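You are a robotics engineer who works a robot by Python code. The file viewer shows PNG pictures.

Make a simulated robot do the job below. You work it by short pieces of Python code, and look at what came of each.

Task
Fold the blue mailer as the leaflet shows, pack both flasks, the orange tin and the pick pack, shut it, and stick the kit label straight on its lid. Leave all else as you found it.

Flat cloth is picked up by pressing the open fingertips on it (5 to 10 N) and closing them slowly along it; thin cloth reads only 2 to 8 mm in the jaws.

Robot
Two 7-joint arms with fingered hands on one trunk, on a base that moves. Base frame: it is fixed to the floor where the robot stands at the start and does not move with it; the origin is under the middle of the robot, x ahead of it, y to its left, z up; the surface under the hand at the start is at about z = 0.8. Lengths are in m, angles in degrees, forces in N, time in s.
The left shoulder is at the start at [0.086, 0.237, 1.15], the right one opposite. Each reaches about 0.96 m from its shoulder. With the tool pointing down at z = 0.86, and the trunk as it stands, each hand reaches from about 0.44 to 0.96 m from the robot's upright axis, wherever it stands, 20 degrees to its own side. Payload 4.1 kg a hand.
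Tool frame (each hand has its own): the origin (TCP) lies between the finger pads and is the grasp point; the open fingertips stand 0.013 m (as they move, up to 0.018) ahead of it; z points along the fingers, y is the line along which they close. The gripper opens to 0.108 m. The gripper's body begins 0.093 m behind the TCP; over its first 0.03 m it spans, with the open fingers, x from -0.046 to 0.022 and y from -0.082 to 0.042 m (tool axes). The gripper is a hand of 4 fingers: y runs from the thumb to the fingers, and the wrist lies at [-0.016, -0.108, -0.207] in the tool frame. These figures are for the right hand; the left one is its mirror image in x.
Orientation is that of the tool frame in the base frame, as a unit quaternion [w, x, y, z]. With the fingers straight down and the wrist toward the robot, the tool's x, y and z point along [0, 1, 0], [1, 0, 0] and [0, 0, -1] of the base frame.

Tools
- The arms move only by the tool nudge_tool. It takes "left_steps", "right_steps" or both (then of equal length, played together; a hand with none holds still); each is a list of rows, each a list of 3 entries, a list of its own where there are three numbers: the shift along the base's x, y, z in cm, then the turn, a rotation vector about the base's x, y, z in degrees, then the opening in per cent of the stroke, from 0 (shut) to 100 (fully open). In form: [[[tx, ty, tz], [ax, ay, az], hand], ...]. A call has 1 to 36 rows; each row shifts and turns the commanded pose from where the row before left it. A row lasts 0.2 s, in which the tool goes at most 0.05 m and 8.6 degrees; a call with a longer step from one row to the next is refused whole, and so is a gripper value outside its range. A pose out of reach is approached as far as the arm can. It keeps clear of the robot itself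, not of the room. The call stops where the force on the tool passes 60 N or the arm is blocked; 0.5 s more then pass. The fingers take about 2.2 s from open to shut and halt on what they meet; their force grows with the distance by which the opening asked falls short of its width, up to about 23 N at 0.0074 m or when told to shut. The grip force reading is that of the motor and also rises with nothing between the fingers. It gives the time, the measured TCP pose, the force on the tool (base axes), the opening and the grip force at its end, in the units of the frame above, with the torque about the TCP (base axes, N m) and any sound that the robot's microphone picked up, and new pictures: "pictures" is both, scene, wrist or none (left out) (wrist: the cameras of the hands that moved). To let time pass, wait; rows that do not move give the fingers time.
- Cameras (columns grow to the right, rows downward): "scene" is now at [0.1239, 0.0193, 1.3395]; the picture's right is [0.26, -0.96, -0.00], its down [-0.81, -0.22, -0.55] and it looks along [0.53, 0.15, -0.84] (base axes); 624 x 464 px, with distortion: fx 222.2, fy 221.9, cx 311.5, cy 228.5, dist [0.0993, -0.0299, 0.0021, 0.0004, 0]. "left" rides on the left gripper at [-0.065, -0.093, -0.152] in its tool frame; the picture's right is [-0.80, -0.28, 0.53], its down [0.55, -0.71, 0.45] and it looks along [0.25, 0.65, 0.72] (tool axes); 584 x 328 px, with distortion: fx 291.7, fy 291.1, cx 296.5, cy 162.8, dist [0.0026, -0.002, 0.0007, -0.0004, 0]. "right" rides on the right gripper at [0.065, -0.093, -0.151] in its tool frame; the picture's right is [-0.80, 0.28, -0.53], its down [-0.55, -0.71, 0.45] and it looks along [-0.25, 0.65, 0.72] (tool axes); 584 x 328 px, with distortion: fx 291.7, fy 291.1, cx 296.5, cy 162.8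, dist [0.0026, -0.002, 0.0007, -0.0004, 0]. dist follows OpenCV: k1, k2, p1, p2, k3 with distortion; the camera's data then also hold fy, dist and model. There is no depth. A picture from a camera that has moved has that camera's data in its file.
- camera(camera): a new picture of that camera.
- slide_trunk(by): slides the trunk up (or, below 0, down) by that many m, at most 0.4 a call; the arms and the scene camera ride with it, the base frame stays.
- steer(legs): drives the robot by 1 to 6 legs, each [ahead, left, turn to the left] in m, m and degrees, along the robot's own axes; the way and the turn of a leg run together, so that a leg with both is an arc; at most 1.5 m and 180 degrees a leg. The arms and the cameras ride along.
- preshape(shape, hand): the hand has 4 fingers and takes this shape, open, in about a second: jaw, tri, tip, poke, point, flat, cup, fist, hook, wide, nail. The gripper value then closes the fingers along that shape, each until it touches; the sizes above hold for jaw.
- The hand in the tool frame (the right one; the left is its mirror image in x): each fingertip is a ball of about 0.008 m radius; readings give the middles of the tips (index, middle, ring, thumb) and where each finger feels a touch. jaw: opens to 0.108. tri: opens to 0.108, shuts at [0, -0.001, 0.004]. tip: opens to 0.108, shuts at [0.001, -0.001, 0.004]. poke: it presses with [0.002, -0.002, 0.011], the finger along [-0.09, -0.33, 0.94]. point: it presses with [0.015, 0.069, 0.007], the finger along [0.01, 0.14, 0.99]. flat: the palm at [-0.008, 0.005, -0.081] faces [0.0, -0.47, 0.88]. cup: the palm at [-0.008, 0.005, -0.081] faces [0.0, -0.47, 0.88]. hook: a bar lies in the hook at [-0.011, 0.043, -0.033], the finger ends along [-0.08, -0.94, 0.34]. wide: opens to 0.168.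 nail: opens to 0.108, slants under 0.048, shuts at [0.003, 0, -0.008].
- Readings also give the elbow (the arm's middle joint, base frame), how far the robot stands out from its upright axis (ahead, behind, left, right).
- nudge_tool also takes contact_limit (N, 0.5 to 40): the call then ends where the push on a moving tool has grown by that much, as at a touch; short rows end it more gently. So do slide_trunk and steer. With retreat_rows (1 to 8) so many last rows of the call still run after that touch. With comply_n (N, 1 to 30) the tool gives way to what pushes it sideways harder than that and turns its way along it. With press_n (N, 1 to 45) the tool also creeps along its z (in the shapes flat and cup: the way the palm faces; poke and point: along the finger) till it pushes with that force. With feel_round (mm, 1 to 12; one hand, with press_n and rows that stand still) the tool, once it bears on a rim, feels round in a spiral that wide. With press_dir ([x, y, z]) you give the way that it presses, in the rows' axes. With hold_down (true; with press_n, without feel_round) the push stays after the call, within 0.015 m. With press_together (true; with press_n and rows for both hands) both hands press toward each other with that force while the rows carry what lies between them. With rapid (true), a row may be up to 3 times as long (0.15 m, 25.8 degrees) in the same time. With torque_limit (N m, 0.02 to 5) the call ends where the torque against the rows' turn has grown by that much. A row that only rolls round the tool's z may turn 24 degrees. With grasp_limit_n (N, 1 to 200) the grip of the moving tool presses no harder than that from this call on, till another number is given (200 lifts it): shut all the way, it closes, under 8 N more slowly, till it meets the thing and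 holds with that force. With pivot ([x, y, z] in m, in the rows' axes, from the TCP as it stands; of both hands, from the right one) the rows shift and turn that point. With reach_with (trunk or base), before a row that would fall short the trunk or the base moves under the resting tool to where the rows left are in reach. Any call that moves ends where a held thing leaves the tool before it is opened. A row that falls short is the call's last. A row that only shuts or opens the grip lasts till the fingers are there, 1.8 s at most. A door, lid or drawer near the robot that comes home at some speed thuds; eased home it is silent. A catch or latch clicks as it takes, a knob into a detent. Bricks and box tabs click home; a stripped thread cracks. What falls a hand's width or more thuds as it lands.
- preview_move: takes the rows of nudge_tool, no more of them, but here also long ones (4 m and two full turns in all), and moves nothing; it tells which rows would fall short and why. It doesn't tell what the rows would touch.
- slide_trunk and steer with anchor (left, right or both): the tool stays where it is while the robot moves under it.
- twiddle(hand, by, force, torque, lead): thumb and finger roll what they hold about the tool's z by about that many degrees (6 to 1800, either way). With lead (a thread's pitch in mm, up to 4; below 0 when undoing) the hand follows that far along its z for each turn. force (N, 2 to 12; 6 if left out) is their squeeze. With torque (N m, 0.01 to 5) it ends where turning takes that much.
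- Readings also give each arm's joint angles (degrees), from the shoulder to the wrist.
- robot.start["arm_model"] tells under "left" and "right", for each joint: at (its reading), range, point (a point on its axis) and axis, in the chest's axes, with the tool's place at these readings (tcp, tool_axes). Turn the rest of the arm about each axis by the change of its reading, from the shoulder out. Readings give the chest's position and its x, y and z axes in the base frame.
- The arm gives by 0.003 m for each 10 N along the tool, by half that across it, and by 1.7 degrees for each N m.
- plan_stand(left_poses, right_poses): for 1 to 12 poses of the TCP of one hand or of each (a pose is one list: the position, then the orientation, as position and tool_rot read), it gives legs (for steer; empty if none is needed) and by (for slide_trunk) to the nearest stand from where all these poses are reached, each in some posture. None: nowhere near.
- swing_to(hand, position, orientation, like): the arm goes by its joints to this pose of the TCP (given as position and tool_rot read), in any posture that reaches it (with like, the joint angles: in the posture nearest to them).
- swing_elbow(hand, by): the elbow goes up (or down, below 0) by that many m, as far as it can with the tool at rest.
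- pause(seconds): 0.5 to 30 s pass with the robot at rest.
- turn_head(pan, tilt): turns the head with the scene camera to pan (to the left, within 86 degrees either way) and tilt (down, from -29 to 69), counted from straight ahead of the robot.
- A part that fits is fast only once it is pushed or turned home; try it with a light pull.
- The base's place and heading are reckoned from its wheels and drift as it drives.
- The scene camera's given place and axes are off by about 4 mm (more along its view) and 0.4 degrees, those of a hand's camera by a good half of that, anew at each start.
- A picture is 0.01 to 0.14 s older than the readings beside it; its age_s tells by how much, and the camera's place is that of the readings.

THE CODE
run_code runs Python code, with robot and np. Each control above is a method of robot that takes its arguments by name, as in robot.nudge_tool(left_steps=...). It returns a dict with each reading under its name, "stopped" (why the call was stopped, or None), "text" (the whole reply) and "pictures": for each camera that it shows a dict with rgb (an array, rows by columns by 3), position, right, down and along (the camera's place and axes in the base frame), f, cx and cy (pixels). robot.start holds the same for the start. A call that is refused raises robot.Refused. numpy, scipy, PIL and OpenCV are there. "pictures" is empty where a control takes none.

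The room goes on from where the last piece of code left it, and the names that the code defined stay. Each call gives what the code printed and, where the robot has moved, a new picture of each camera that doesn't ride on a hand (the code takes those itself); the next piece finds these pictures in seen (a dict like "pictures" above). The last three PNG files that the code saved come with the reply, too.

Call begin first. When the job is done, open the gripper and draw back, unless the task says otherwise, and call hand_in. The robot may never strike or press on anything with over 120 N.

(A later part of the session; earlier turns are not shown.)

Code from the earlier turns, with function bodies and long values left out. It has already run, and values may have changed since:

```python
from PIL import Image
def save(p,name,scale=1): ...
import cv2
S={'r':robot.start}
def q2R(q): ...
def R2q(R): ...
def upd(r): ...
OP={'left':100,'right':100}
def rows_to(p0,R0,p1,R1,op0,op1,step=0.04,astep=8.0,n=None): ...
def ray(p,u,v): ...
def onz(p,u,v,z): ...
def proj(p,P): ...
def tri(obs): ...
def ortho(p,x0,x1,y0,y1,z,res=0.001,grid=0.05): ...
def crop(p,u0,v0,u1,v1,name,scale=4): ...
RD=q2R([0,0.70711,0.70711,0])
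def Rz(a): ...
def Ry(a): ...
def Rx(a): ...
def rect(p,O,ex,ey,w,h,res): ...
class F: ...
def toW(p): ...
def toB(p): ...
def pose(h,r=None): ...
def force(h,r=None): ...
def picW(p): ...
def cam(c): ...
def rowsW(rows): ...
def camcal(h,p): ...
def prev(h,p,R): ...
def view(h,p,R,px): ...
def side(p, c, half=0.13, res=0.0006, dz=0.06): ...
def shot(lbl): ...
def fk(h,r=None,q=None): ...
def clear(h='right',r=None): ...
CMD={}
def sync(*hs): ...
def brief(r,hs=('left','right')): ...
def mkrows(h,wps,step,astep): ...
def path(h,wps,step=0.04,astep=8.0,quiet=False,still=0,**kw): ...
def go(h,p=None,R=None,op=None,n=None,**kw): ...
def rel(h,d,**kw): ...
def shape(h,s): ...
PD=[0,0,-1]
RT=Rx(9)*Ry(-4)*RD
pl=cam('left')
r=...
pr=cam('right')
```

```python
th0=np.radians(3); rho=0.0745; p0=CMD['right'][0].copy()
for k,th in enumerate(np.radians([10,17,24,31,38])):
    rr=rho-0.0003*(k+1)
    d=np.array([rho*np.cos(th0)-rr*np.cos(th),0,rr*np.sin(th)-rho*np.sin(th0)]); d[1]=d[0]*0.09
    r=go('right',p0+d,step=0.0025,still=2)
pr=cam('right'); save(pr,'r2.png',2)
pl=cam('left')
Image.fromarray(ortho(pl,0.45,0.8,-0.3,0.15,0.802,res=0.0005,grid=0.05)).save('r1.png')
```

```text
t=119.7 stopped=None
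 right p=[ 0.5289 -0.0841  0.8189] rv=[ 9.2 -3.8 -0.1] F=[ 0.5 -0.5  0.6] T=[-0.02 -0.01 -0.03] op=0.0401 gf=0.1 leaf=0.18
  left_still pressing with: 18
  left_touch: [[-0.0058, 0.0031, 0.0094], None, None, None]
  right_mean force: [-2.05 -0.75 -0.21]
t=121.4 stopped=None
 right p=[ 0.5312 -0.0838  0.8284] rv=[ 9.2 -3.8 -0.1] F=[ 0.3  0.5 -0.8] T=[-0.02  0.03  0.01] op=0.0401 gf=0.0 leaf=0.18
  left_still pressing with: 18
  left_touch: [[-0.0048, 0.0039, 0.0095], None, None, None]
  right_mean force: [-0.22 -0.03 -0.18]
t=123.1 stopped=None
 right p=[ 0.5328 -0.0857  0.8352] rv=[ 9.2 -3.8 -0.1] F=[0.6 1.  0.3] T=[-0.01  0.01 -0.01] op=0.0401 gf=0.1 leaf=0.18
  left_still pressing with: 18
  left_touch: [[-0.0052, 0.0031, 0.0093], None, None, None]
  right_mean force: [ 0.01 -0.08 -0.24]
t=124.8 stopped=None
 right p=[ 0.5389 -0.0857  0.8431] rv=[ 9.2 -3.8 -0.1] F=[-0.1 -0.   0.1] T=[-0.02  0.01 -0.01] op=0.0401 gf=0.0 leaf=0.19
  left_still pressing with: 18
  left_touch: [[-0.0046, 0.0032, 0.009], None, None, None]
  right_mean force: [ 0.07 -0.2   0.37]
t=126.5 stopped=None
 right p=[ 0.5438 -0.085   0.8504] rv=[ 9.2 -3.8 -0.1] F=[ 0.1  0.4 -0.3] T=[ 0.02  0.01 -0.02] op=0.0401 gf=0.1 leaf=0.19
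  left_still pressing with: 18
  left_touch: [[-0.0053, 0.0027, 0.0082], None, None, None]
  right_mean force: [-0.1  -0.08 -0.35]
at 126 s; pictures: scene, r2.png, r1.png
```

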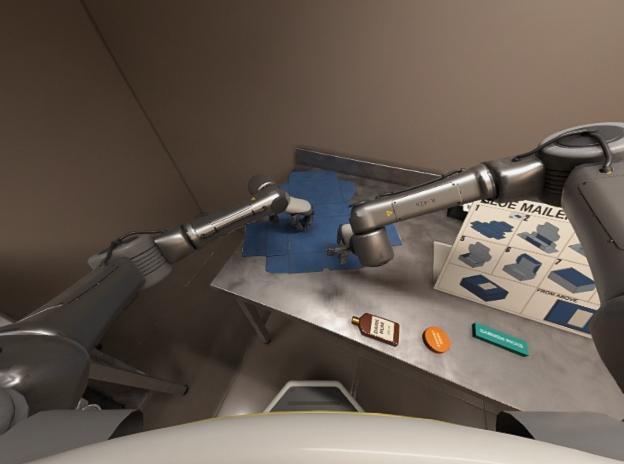

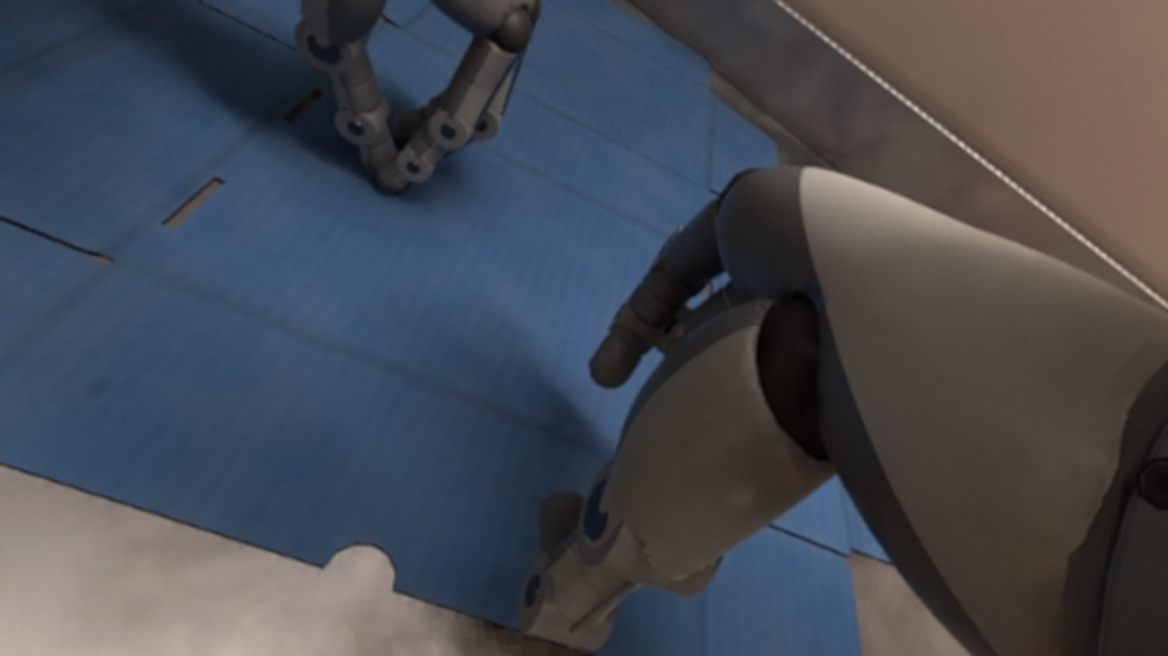

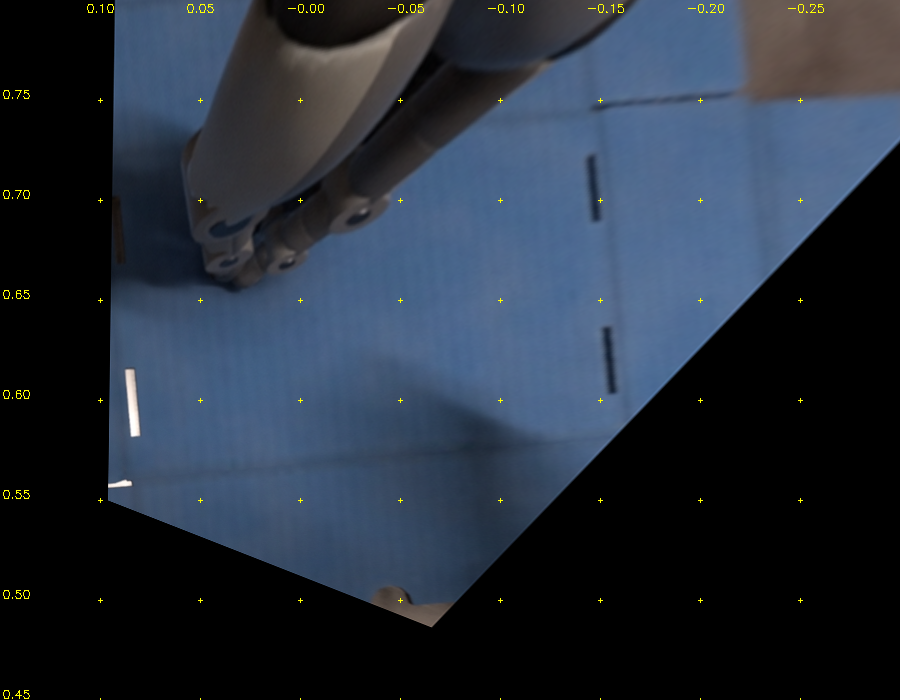

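```python
go('right',[0.52,-0.22,0.98],Rz(20)*RD,quiet=True)
sync('left'); rel('left',[0,0,0.04],quiet=True)
RL=Rz(-80)*RD
go('left',[0.685,0.0,0.84],RL,op=90,quiet=True,still=6)
r=rel('left',[0,0,-0.035],step=0.003,contact_limit=2)
r=go('left',n=4,press_n=8)
r=rel('left',[-0.04,0.052,0],step=0.006,press_n=8)
ps=cam('scene');Image.fromarray(ortho(ps,0.2,1.1,-0.5,0.5,0.802,res=0.001,grid=0.1)).save('top.png')
```

```text
t=133.2 stopped=stopped in row 7 (left hand): the force on the tool changed by as much as was asked; the commanded pose now lies on the row's line, as far along as the tool got
 left p=[0.6817 0.0007 0.8167] rv=[ -0.3   0.4 -80.3] F=[0. 0. 1.] T=[-0.05 -0.01 -0.01] op=0.0960 gf=0.1
  left_touch: [None, [0.0131, 0.0568, 0.0132], None, None]
  stopped in row 7 (left hand): the force on the tool changed by as much as was asked; the commanded pose now lies on the row's line, as far along as the tool got
t=134.2 stopped=None
 left p=[0.6819 0.0003 0.8152] rv=[ -0.3  -0.3 -80. ] F=[-0.1  1.4  8.5] T=[-0.42 -0.17  0.03] op=0.0960 gf=0.0
  left_mean force: [0.02 1.16 5.93]
  left_touch: [None, [0.0124, 0.0571, 0.0131], None, None]
t=136.9 stopped=None
 left p=[0.6422 0.051  0.8143] rv=[ -0.4  -0.6 -80. ] F=[ 2.3 -2.6  8.8] T=[-0.51 -0.19  0.07] op=0.0960 gf=0.1
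  left_touch: [None, [0.0105, 0.0575, 0.0125], None, None]
at 137 s; pictures: scene, top.png
```

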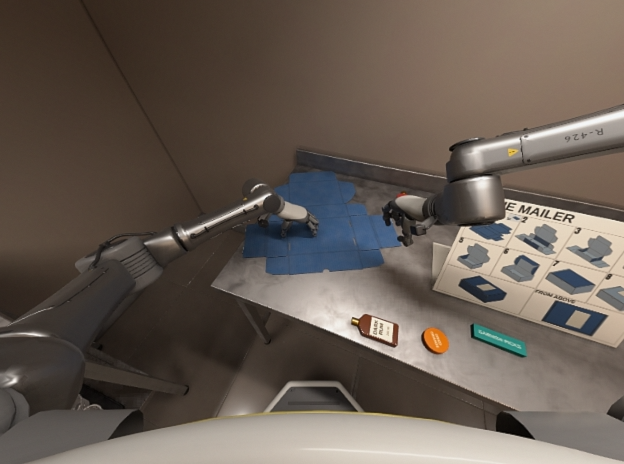

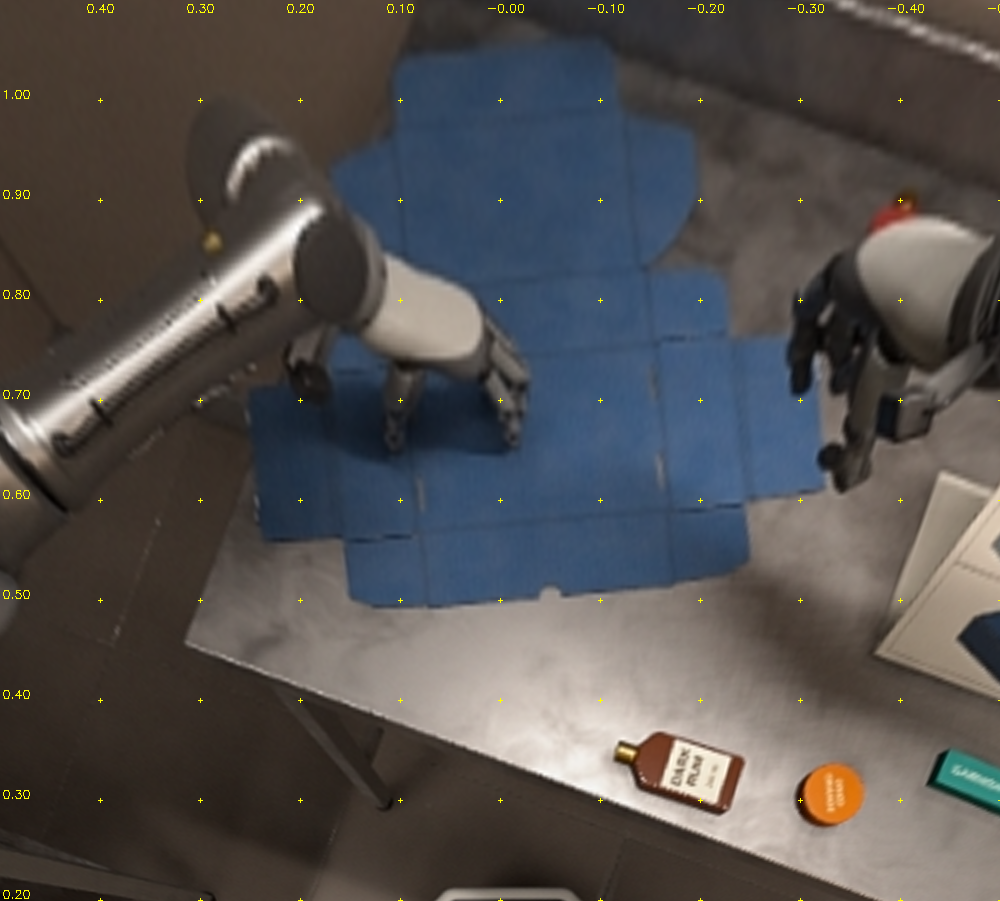

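```python
rel('left',[0,0,0.05],quiet=True)
r=shape('left','flat'); r=go('left',n=4,quiet=True); print(r['left_fingertips'],r['left_opening'])
pr=cam('right'); save(pr,'r2.png',2)
```

```text
[[-0.0121, 0.1041, -0.0273], [0.0121, 0.1136, -0.0214], [0.035, 0.1057, -0.0259], [-0.0134, 0.053, -0.0298]] 0.1035
at 140 s; pictures: scene, r2.png
```

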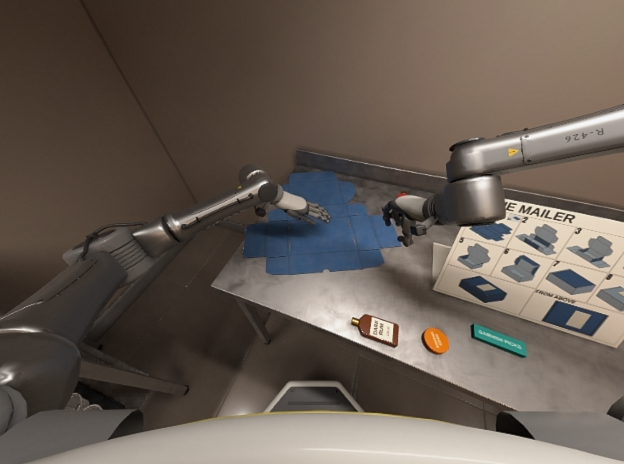

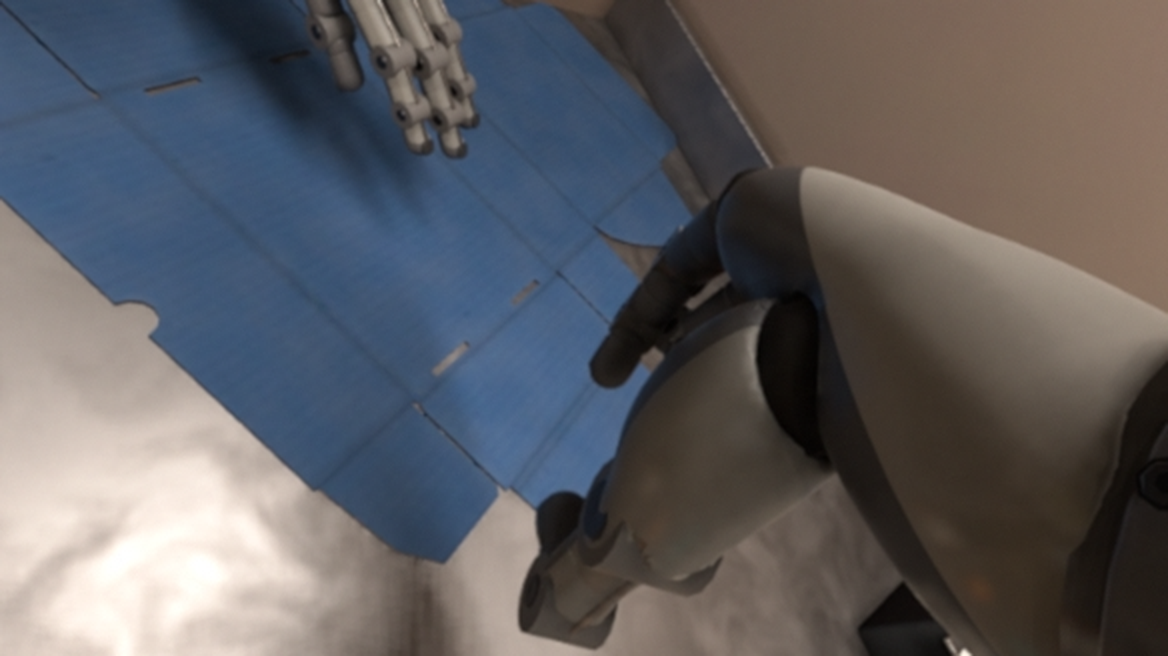

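```python
go('left',[0.665,0.086,0.805],RL,quiet=True)
r=rel('left',[0,0,-0.03],step=0.003,contact_limit=2)
r=go('left',n=6,press_n=8,press_dir=PD)
r=rel('left',[-0.04,0.052,0],step=0.006,press_n=8,press_dir=PD)
print(r['left_fingertips'])
ps=cam('scene');Image.fromarray(ortho(ps,0.2,1.1,-0.5,0.5,0.802,res=0.001,grid=0.1)).save('top.png')
```

```text
t=142.3 stopped=stopped in row 7 (left hand): the force on the tool changed by as much as was asked; the commanded pose now lies on the row's line, as far along as the tool got
 left p=[0.662  0.0879 0.7893] rv=[  0.3   0.9 -80.3] F=[-0.2  0.6  1.8] T=[-0.17 -0.02 -0.03] op=0.1035 gf=0.0
  left_touch: [None, [0.0125, 0.1149, -0.015], None, None]
  stopped in row 7 (left hand): the force on the tool changed by as much as was asked; the commanded pose now lies on the row's line, as far along as the tool got
t=144.0 stopped=None
 left p=[0.664  0.0873 0.7845] rv=[ -0.3   0.  -80.2] F=[0.1 3.  6.6] T=[-0.76 -0.23  0.  ] op=0.1035 gf=0.0
  left_mean force: [-0.23  1.06  3.65]
  left_touch: [None, [0.0108, 0.1169, -0.0173], None, None]
t=146.7 stopped=None
 left p=[0.6247 0.1381 0.7833] rv=[ -0.5  -0.8 -80. ] F=[ 1.6 -3.   8.7] T=[-0.96 -0.26  0.11] op=0.1035 gf=0.1
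  left_touch: [None, [0.0106, 0.1148, -0.0171], None, None]
[[-0.0121, 0.1041, -0.0273], [0.0117, 0.1143, -0.0218], [0.035, 0.1057, -0.0259], [-0.014, 0.0545, -0.0299]]
at 147 s; pictures: scene, top.png
```

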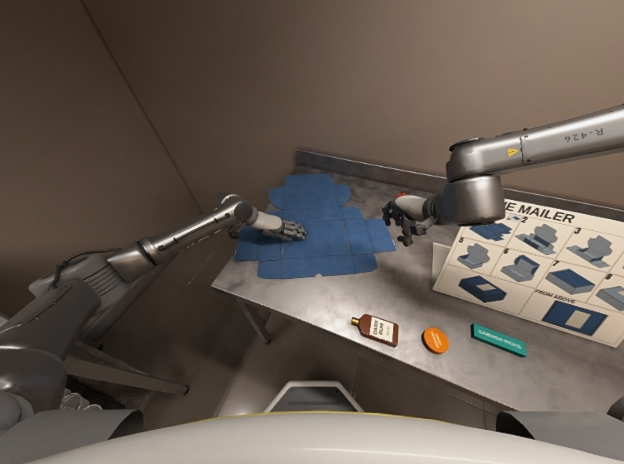

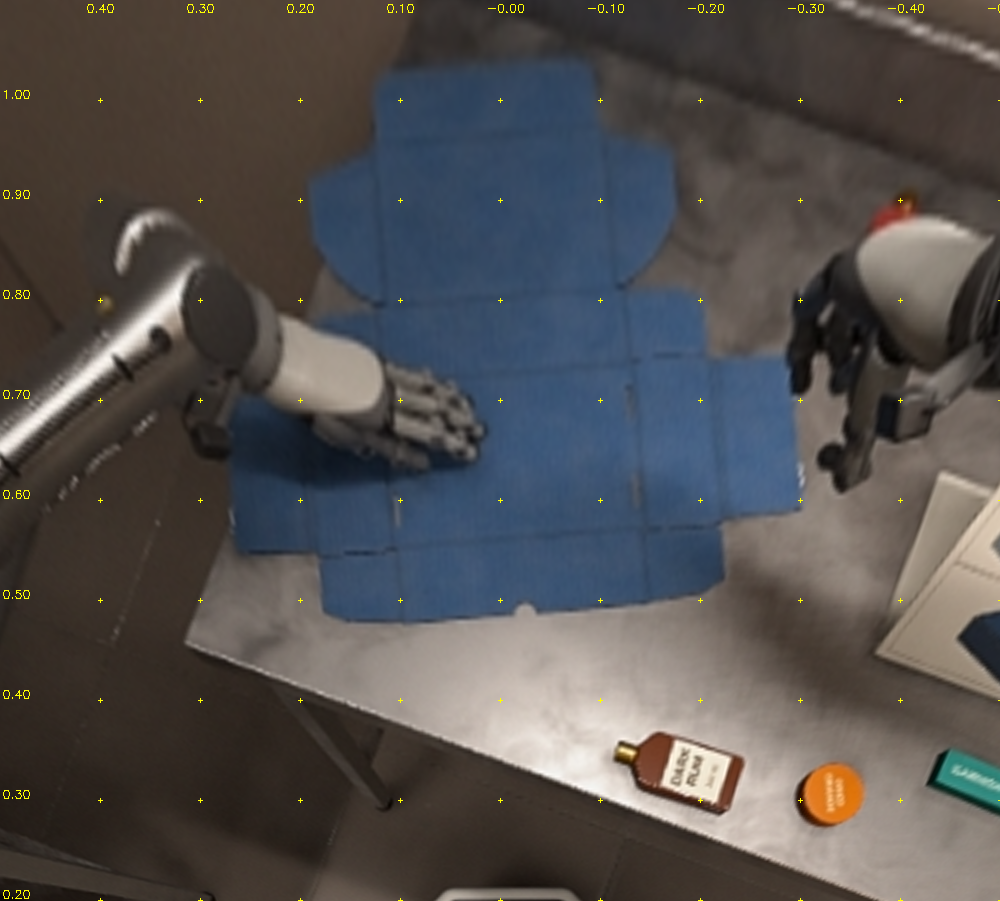

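```python
def track(a,b,box):
    A=ortho(a,*box,0.802,res=0.001,grid=0); B=ortho(b,*box,0.802,res=0.001,grid=0)
    f=lambda I:(I[...,2].astype(np.float32)-I[...,0])
    sh,resp=cv2.phaseCorrelate(f(A),f(B),cv2.createHanningWindow(A.shape[1::-1],cv2.CV_32F))
    return np.array([-sh[1],-sh[0]])*0.001,resp
box=(0.44,0.70,-0.28,-0.02)
a=cam('right')
r=go('left',n=4,press_n=4,press_dir=PD,quiet=True)
r=rel('left',[-0.018,0.024,0],step=0.004,press_n=4,press_dir=PD)
b=cam('right'); print(track(a,b,box))
r=go('left',n=4,press_n=14,press_dir=PD,quiet=True)
r=rel('left',[-0.018,0.024,0],step=0.004,press_n=14,press_dir=PD)
c=cam('right'); print(track(b,c,box))
Image.fromarray(np.hstack([ortho(k,0.40,0.75,-0.32,0.05,0.802,res=0.001) for k in (a,b,c)])).save('a.png')
```

```text
t=150.1 stopped=None
 left p=[0.6056 0.1632 0.7897] rv=[ -0.2   0.5 -79.9] F=[ 2.2 -1.7  4.5] T=[-0.38 -0.11  0.1 ] op=0.1035 gf=0.0
  left_touch: [None, [0.0115, 0.1141, -0.0147], None, None]
(array([-0.0052,  0.0074]), 0.9188991129054944)
t=153.2 stopped=None
 left p=[0.5897 0.1837 0.7798] rv=[ -1.3  -1.6 -79.7] F=[ 2.1 -4.6 13.1] T=[-1.42 -0.35  0.14] op=0.1035 gf=0.0
  left_touch: [[-0.0124, 0.1033, -0.0193], [0.011, 0.1172, -0.0194], [0.0352, 0.1049, -0.0191], [-0.0192, 0.0553, -0.0212]]
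(array([-0.0029,  0.0033]), 0.9522935291180394)
at 153 s; pictures: scene, a.png
```

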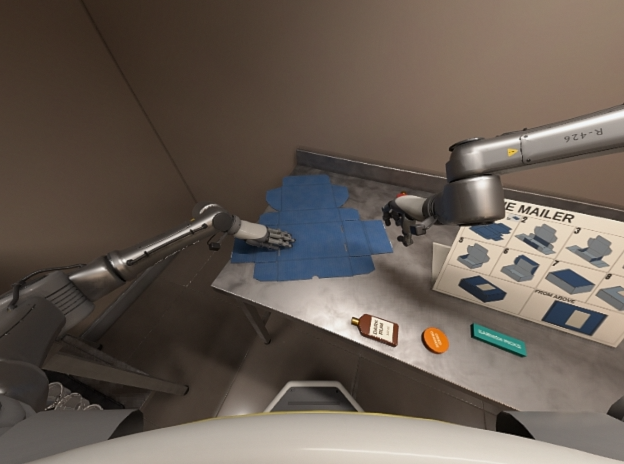

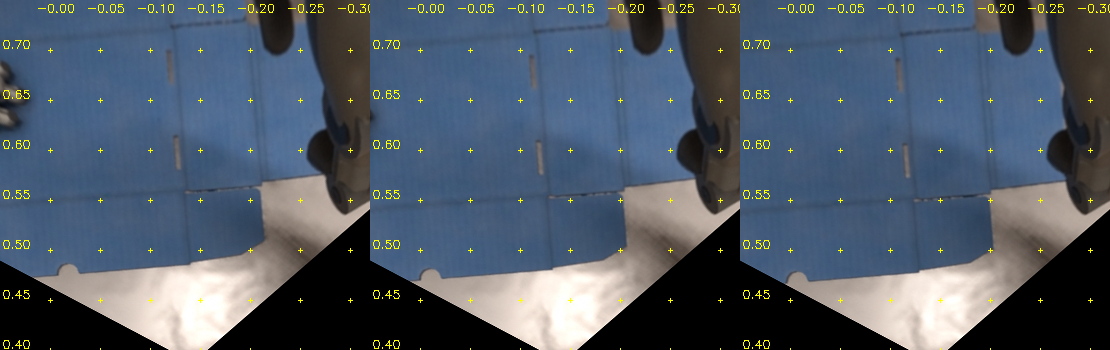

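```python
rel('left',[0,0,0.12],quiet=True)
shape('left','jaw')
go('left',[0.62,0.2,1.1],Rz(-40)*RD,quiet=True)
r=upd(robot.turn_head(pan=55,tilt=45)); pq=cam('scene'); save(pq,'a.png',2)
save(ims_old:=picW(robot.start['pictures']['scene']),'b.png',1)
r=upd(robot.turn_head(pan=0,tilt=52))
ps=cam('scene');Image.fromarray(ortho(ps,0.2,1.1,-0.5,0.8,0.802,res=0.001,grid=0.1)).save('b.png')
```

```text
at 161 s; pictures: scene, a.png, b.png
```

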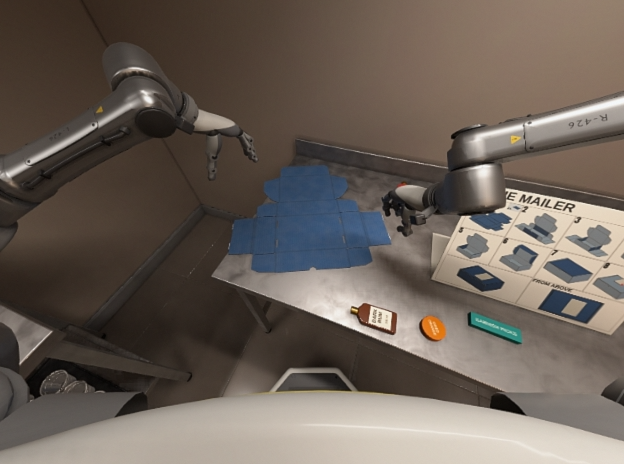

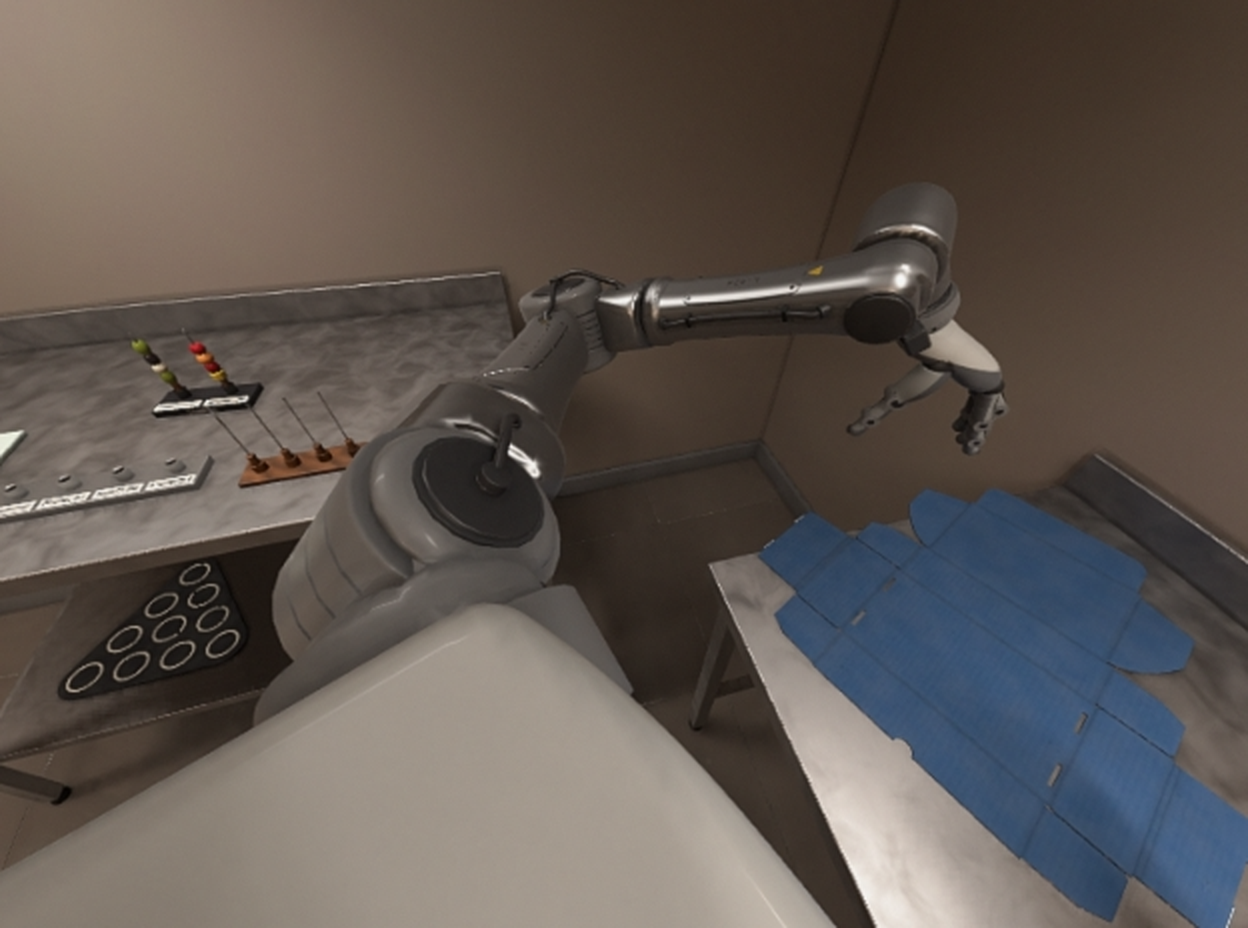

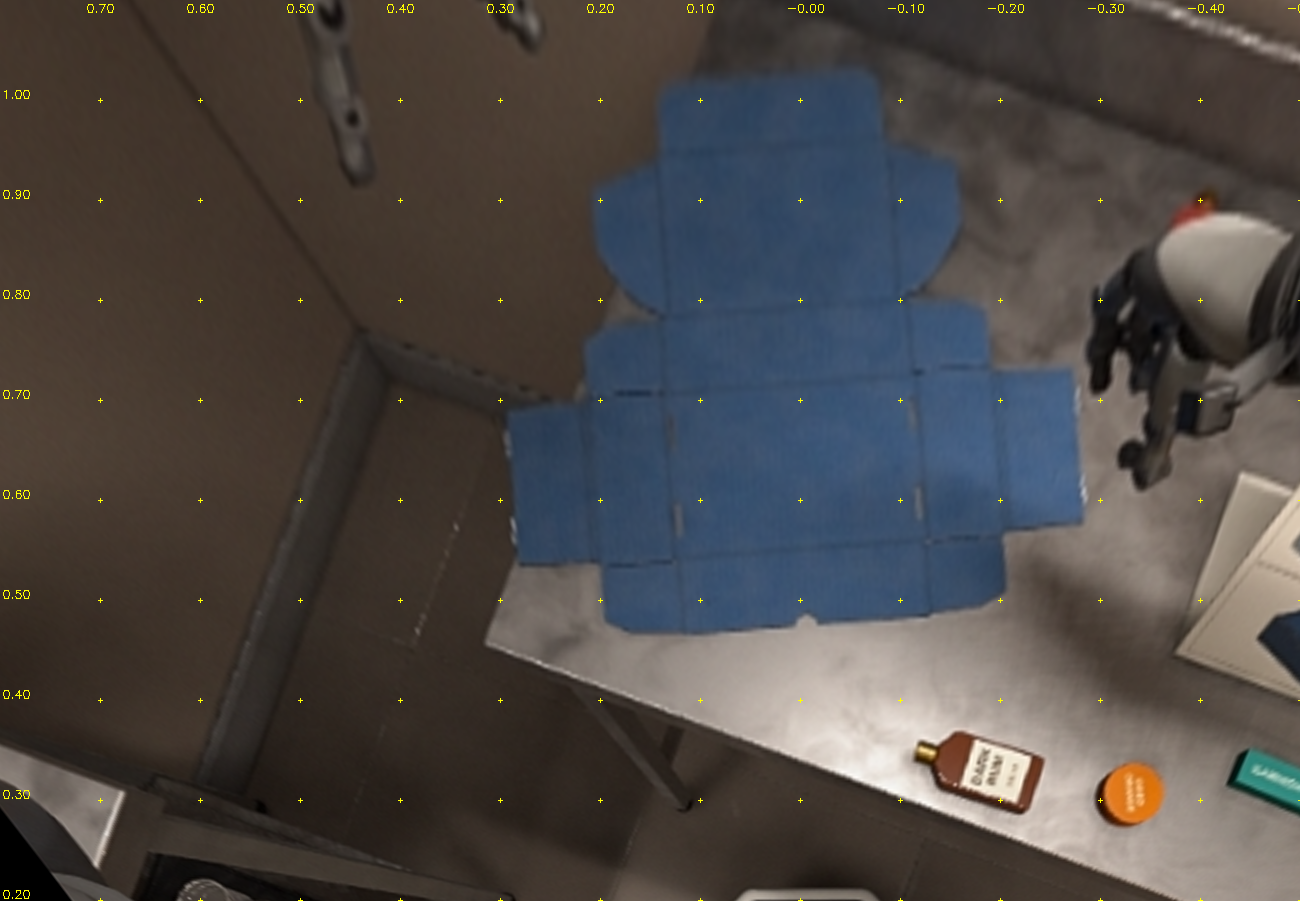

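```python
from scipy.optimize import least_squares, minimize
BD,BW,BH=0.163,0.248,0.0745
BOX=dict(x=0.621,y=0.007,phi=4.2,z=0.802,front=0,back=0,lid=0,tuck=0,wL=0,wR=0,efL=0,efR=0,ebL=0,ebR=0,sL=0,sR=0,pL=0,pR=0,iL=0,iR=0)
def boxframes(B):
    # each panel frame: (origin, u along hinge, v outward in panel, n inner normal)
    c=np.array([B['x'],B['y'],B['z']]); R=Rz(B['phi']); X,Y,Z=R.apply(np.eye(3))
    def hinge(o,u,v,n,a):
        a=np.radians(a); return (o,u,v*np.cos(a)+n*np.sin(a),n*np.cos(a)-v*np.sin(a))
    Fm={'base':(c,Y,X,Z)}
    Fm['front']=hinge(c-X*BD/2,Y,-X,Z,B['front']); Fm['back']=hinge(c+X*BD/2,Y,X,Z,B['back'])
    o,u,v,n=Fm['back']; Fm['lid']=hinge(o+v*0.0755,u,v,n,B['lid'])
    o,u,v,n=Fm['lid']; Fm['tuck']=hinge(o+v*0.157,u,v,n,B['tuck'])
    for s,k in((1,'L'),(-1,'R')):
        o,u,v,n=Fm['lid']; Fm['w'+k]=hinge(o+s*u*0.114,v,s*u,n,B['w'+k])
        o,u,v,n=Fm['front']; Fm['ef'+k]=hinge(o+s*u*0.122,v,s*u,n,B['ef'+k])
        o,u,v,n=Fm['back']; Fm['eb'+k]=hinge(o+s*u*0.122,v,s*u,n,B['eb'+k])
        Fm['s'+k]=hinge(c+s*Y*BW/2,X,s*Y,Z,B['s'+k])
        o,u,v,n=Fm['s'+k]; Fm['p'+k]=hinge(o+v*0.076,u,v,n,B['p'+k])
        o,u,v,n=Fm['p'+k]; Fm['i'+k]=hinge(o+v*0.007,u,v,n,B['i'+k])
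    return Fm
def rc(a,b0,b1): return [(-a,b0),(a,b0),(a,b1),(-a,b1)]
EAR=[(0.002,0),(0.002,0.076),(0.058,0.076),(0.069,0.052),(0.072,0)]
WING=[(0.001,0),(0.005,0.018),(0.02,0.038),(0.045,0.055),(0.065,0.065),(0.128,0.065),(0.150,0)]
POLY={'base':rc(BW/2,-BD/2,BD/2),'front':[(-0.122,0),(0.122,0),(0.122,BH),(0.011,BH),(0,BH-0.011),(-0.011,BH),(-0.122,BH)],'back':rc(0.122,0,0.0755),'lid':rc(0.114,0,0.157),
 'tuck':[(-0.11,0),(0.11,0),(0.11,0.052),(0.095,0.069),(-0.095,0.069),(-0.11,0.052)]}
for k in 'LR':
    POLY['w'+k]=WING; POLY['ef'+k]=EAR; POLY['eb'+k]=EAR; POLY['s'+k]=rc(BD/2,0,0.076); POLY['p'+k]=rc(0.078,0,0.007); POLY['i'+k]=rc(0.076,0,0.073)
def ppt(name,a,b,off=0,B=None):
    o,u,v,n=boxframes(B or BOX)[name]; return o+a*u+b*v+off*n
def polys(B=None):
    Fm=boxframes(B or BOX); return {k:np.array([Fm[k][0]+a*Fm[k][1]+b*Fm[k][2] for a,b in POLY[k]]) for k in POLY}
def overlay(p,name,B=None,scale=2,box=None,ret=False,gain=1.0):
    im=cv2.resize(np.clip(p['rgb']*gain,0,255).astype(np.uint8),None,fx=scale,fy=scale,interpolation=cv2.INTER_CUBIC)
    for k,P in polys(B).items():
        Q=np.vstack([np.linspace(P[i],P[(i+1)%len(P)],max(2,int(np.linalg.norm(P[i]-P[(i+1)%len(P)])/0.005)),endpoint=False) for i in range(len(P))])
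        for u,v in (proj(p,Q)+0.5)*scale-0.5:
            if 0<=u<im.shape[1] and 0<=v<im.shape[0]: cv2.circle(im,(int(round(u)),int(round(v))),1,(255,255,0),-1)
    if box: im=im[box[1]*scale:box[3]*scale,box[0]*scale:box[2]*scale]
    if ret: return im
    Image.fromarray(im).save(name)
def L2W(a,b,z=0,B=None):
    B=B or BOX; return np.array([B['x'],B['y'],0.8])+Rz(B['phi']).apply([a,b,z])
shape('right','point')
go('right',[0.62,-0.22,0.93],Rz(20)*RD,quiet=True)
pr=cam('right'); overlay(pr,'r2.png')
shape('left','point')
go('left',[0.60,0.26,0.95],Rz(-10)*RD,quiet=True)
pl=cam('left'); overlay(pl,'r1.png'); print(S['r']['left_fingertips'],S['r']['right_fingertips'])
```

```text
[[-0.0145, 0.0673, 0.0002], [0.0109, -0.0086, -0.0602], [0.0274, -0.0104, -0.0674], [-0.0103, 0.0341, -0.0298]] [[0.0152, 0.0674, -0.0002], [-0.0109, -0.0087, -0.0624], [-0.0273, -0.0107, -0.0684], [0.0106, 0.0344, -0.0293]]
at 167 s; pictures: scene, r2.png, r1.png
```

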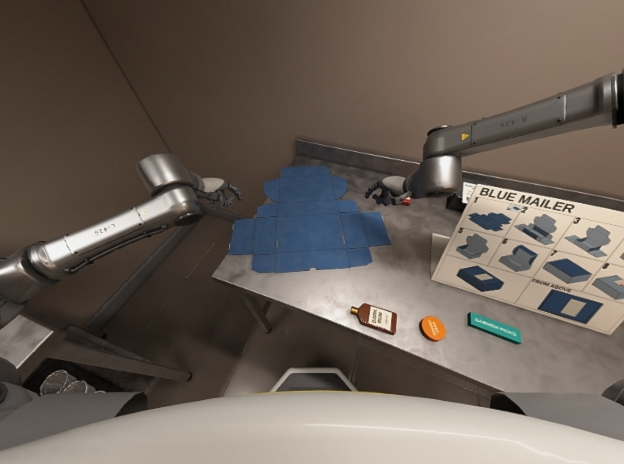

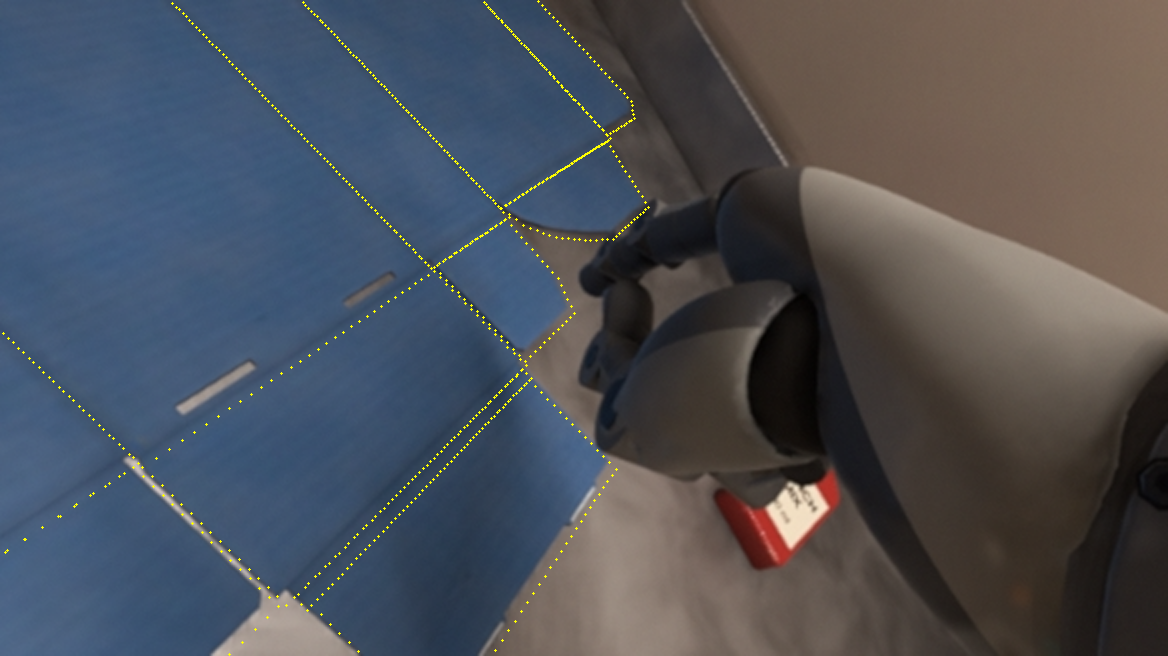

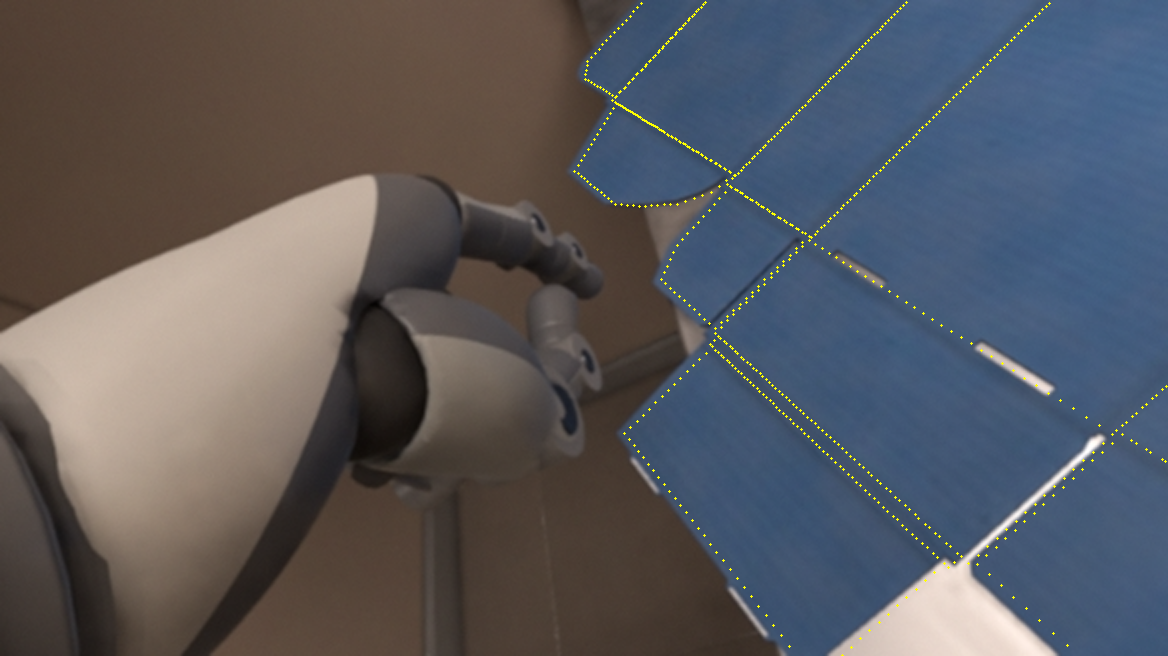

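```python
BOX.update(x=0.622,y=0.011)
IDX={'right':np.array([0.015,0.0674,0.0]),'left':np.array([-0.0145,0.0673,0.0])}
def tcp_for(off,pt,R): return np.array(pt,float)-R.apply(off)
def tipW(h,i=0,r=None):
    r=r or S['r']; p,R=pose(h,r); return p+R.apply(r[h+'_fingertips'][i])
def both(wl,wr,step=0.04,astep=8.0,quiet=False,still=0,**kw):
    # wl, wr: equal-length waypoint lists
    L=[];Rr=[];c0=dict(CMD)
    for a,b in zip(wl,wr):
        na=len(mkrows('left',[a],step,astep)[0]); nb=len(mkrows('right',[b],step,astep)[0]); n=max(na,nb)
        for h,w,acc in(('left',a,L),('right',b,Rr)):
            w=(list(w)+[None]*3)[:3]+[n]
            rows,end,op=mkrows(h,[w],step,astep); acc+=rows; CMD[h]=end; OP[h]=op
    L+=[[[0,0,0],[0,0,0],OP['left']]]*still; Rr+=[[[0,0,0],[0,0,0],OP['right']]]*still
    L=rowsW(L);Rr=rowsW(Rr)
    for i in range(0,len(L),36):
        r=upd(robot.nudge_tool(left_steps=L[i:i+36],right_steps=Rr[i:i+36],**kw))
        if r['stopped']: break
    if r['stopped']: sync()
    if not quiet or r['stopped']: brief(r)
    return r
RR=Rz(20)*RD; RL=Rz(-10)*RD
go('right',tcp_for(IDX['right'],L2W(0.093,-0.212,0.03),RR),RR,quiet=True)
r=rel('right',[0,0,-0.03],step=0.003,contact_limit=1.5); print(tipW('right'))
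go('left',tcp_for(IDX['left'],L2W(0.092,0.255,0.04),RL),RL,quiet=True)
go('left',tcp_for(IDX['left'],L2W(0.088,0.255,0.002),RL),RL); print(tipW('left'))
d=np.array([-0.03,0.035,0])
both([(CMD['left'][0]+d,)],[(CMD['right'][0]+d,)],step=0.006)
pr=cam('right'); overlay(pr,'r2.png'); pl=cam('left'); overlay(pl,'r1.png')
```

```text
t=170.6 stopped=stopped in row 10 (right hand): the force on the tool changed by as much as was asked; the commanded pose now lies on the row's line, as far along as the tool got
 right p=[ 0.6747 -0.2299  0.8061] rv=[-0.  -0.8 20.1] F=[ 0.4 -0.3  0.9] T=[ 0.05 -0.05 -0.04] op=0.1038 gf=0.1 leaf=0.10
  right_touch: [[0.0149, 0.0666, 0.0067], None, None, None]
  stopped in row 10 (right hand): the force on the tool changed by as much as was asked; the commanded pose now lies on the row's line, as far along as the tool got
[ 0.7327 -0.1925  0.8071]
t=172.6 stopped=None
 left p=[0.6235 0.3013 0.7927] rv=[ -0.1   3.2 -10.4] F=[0.2 0.7 1.2] T=[-0.03  0.01  0.04] op=0.1035 gf=0.0
  right_touch: [[0.015, 0.0672, 0.0071], None, None, None]
[0.6871 0.2743 0.7892]
t=175.2 stopped=None
 left p=[0.593  0.3372 0.7946] rv=[ -0.    3.1 -10.3] F=[ 0.  -0.3  0.2] T=[ 0.03  0.   -0.01] op=0.1035 gf=0.1
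 right p=[ 0.6439 -0.1946  0.8058] rv=[ 0.1 -0.8 20.1] F=[-0.4  0.8  1.2] T=[ 0.07 -0.07 -0.02] op=0.1037 gf=0.1 leaf=0.12
  right_touch: [[0.0172, 0.0658, 0.0059], None, None, None]
at 175 s; pictures: scene, r2.png, r1.png
```

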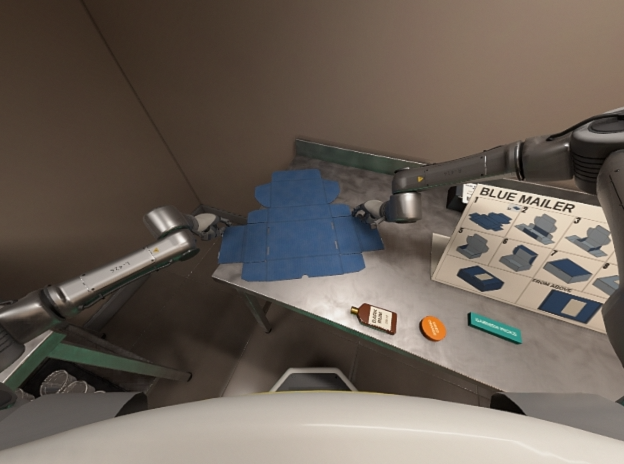

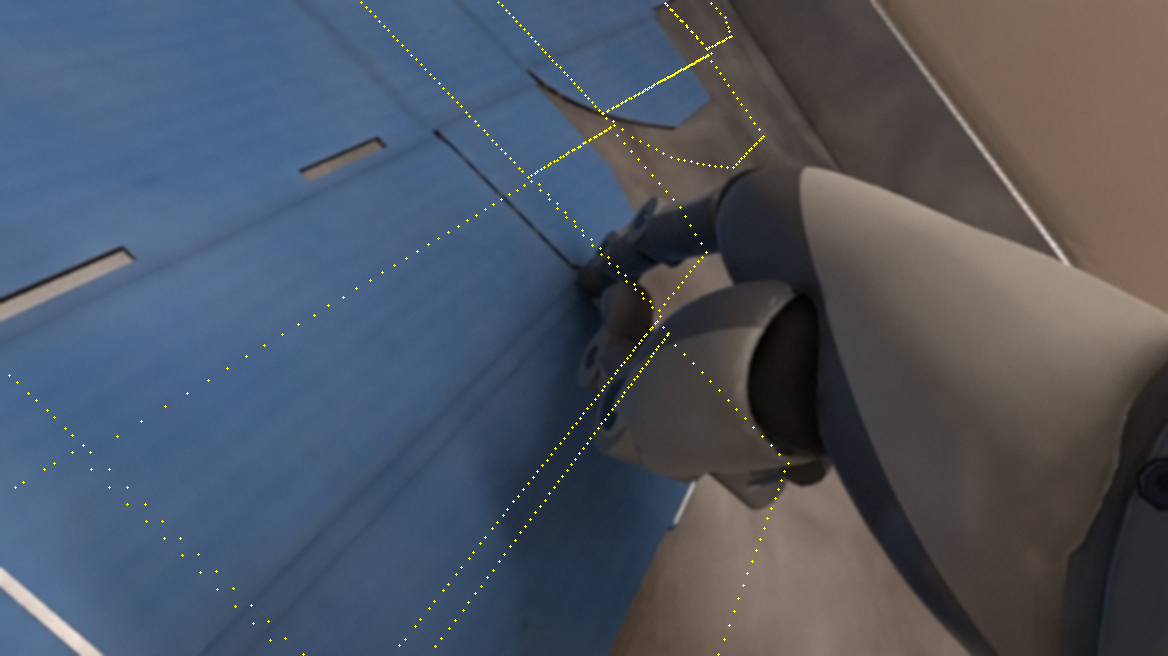

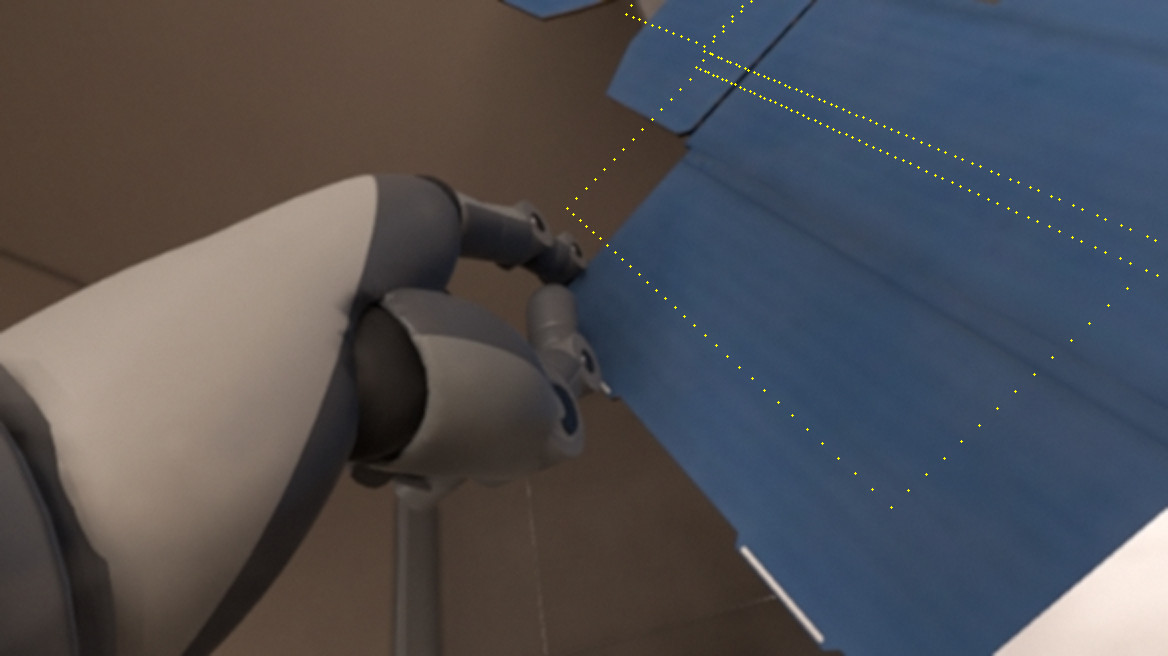

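```python
def autosync(h):
    p,R=pose(h); c,Rc=CMD[h]
    if np.linalg.norm(S['r'][h+'_contact_force'])<2.2 and (h+'_touch') not in S['r'] and (np.linalg.norm(p-c)>0.004 or (R*Rc.inv()).magnitude()>np.radians(0.8)): sync(h)
_mk=mkrows
def path(h,wps,step=0.04,astep=8.0,quiet=False,still=0,auto=True,**kw):
    if auto: autosync(h)
    rows,end,op=mkrows(h,wps,step,astep); rows+=[[[0,0,0],[0,0,0],op]]*still
    rows=rowsW(rows); OP[h]=op
    for i in range(0,len(rows),36):
        r=upd(robot.nudge_tool(**{h+'_steps':rows[i:i+36]},**kw))
        if r['stopped']: break
    CMD[h]=end
    if r['stopped'] or 'press_n' in kw or 'comply_n' in kw: CMD[h]=(pose(h)[0],end[1] if (end[1]*pose(h)[1].inv()).magnitude()<0.06 else pose(h)[1])
    if not quiet or (r['stopped'] and 'as was asked' not in r['stopped']) or 'out of reach' in r['text']: brief(r,(h,))
    return r
def rel(h,d,**kw):
    if kw.get('auto',True): autosync(h)
    return go(h,CMD[h][0]+np.array(d,float),**kw)
_brief=brief
def brief(r,hs=('left','right')):
    r=dict(r)
    for k in list(r):
        if k.startswith('stopped in row'): del r[k]
    if r['stopped'] and 'as was asked' in r['stopped']: r['stopped']=r['stopped'][:30]+' (touch)'
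    _brief(r,hs)
d=np.array([-0.074,0.086,0])
both([(CMD['left'][0]+d,)],[(CMD['right'][0]+d,)],step=0.007)
both([(CMD['left'][0]+[0.006,0,0],),(CMD['left'][0]+[0.006,0,0.13],)],[(CMD['right'][0]+[0.004,-0.004,0],),(CMD['right'][0]+[0.004,-0.004,0.13],)],quiet=True)
BOX.update(x=0.524,y=0.128)
ps=cam('scene');Image.fromarray(ortho(ps,0.2,1.1,-0.5,0.6,0.802,res=0.001,grid=0.1)).save('b.png')
```

```text
t=179.2 stopped=None
 left p=[0.5184 0.4208 0.7965] rv=[ -0.    3.1 -10.3] F=[-0.1 -0.2  0.2] T=[-0.01  0.02  0.  ] op=0.1035 gf=0.0
 right p=[ 0.57   -0.11    0.8055] rv=[ 0.2 -0.9 20. ] F=[ 0.2 -0.6  2.4] T=[ 0.11 -0.09 -0.07] op=0.0000 gf=0.0 leaf=0.16
  right_touch: [[0.0174, 0.0679, 0.0057], None, None, None]
at 181 s; pictures: scene, b.png
```

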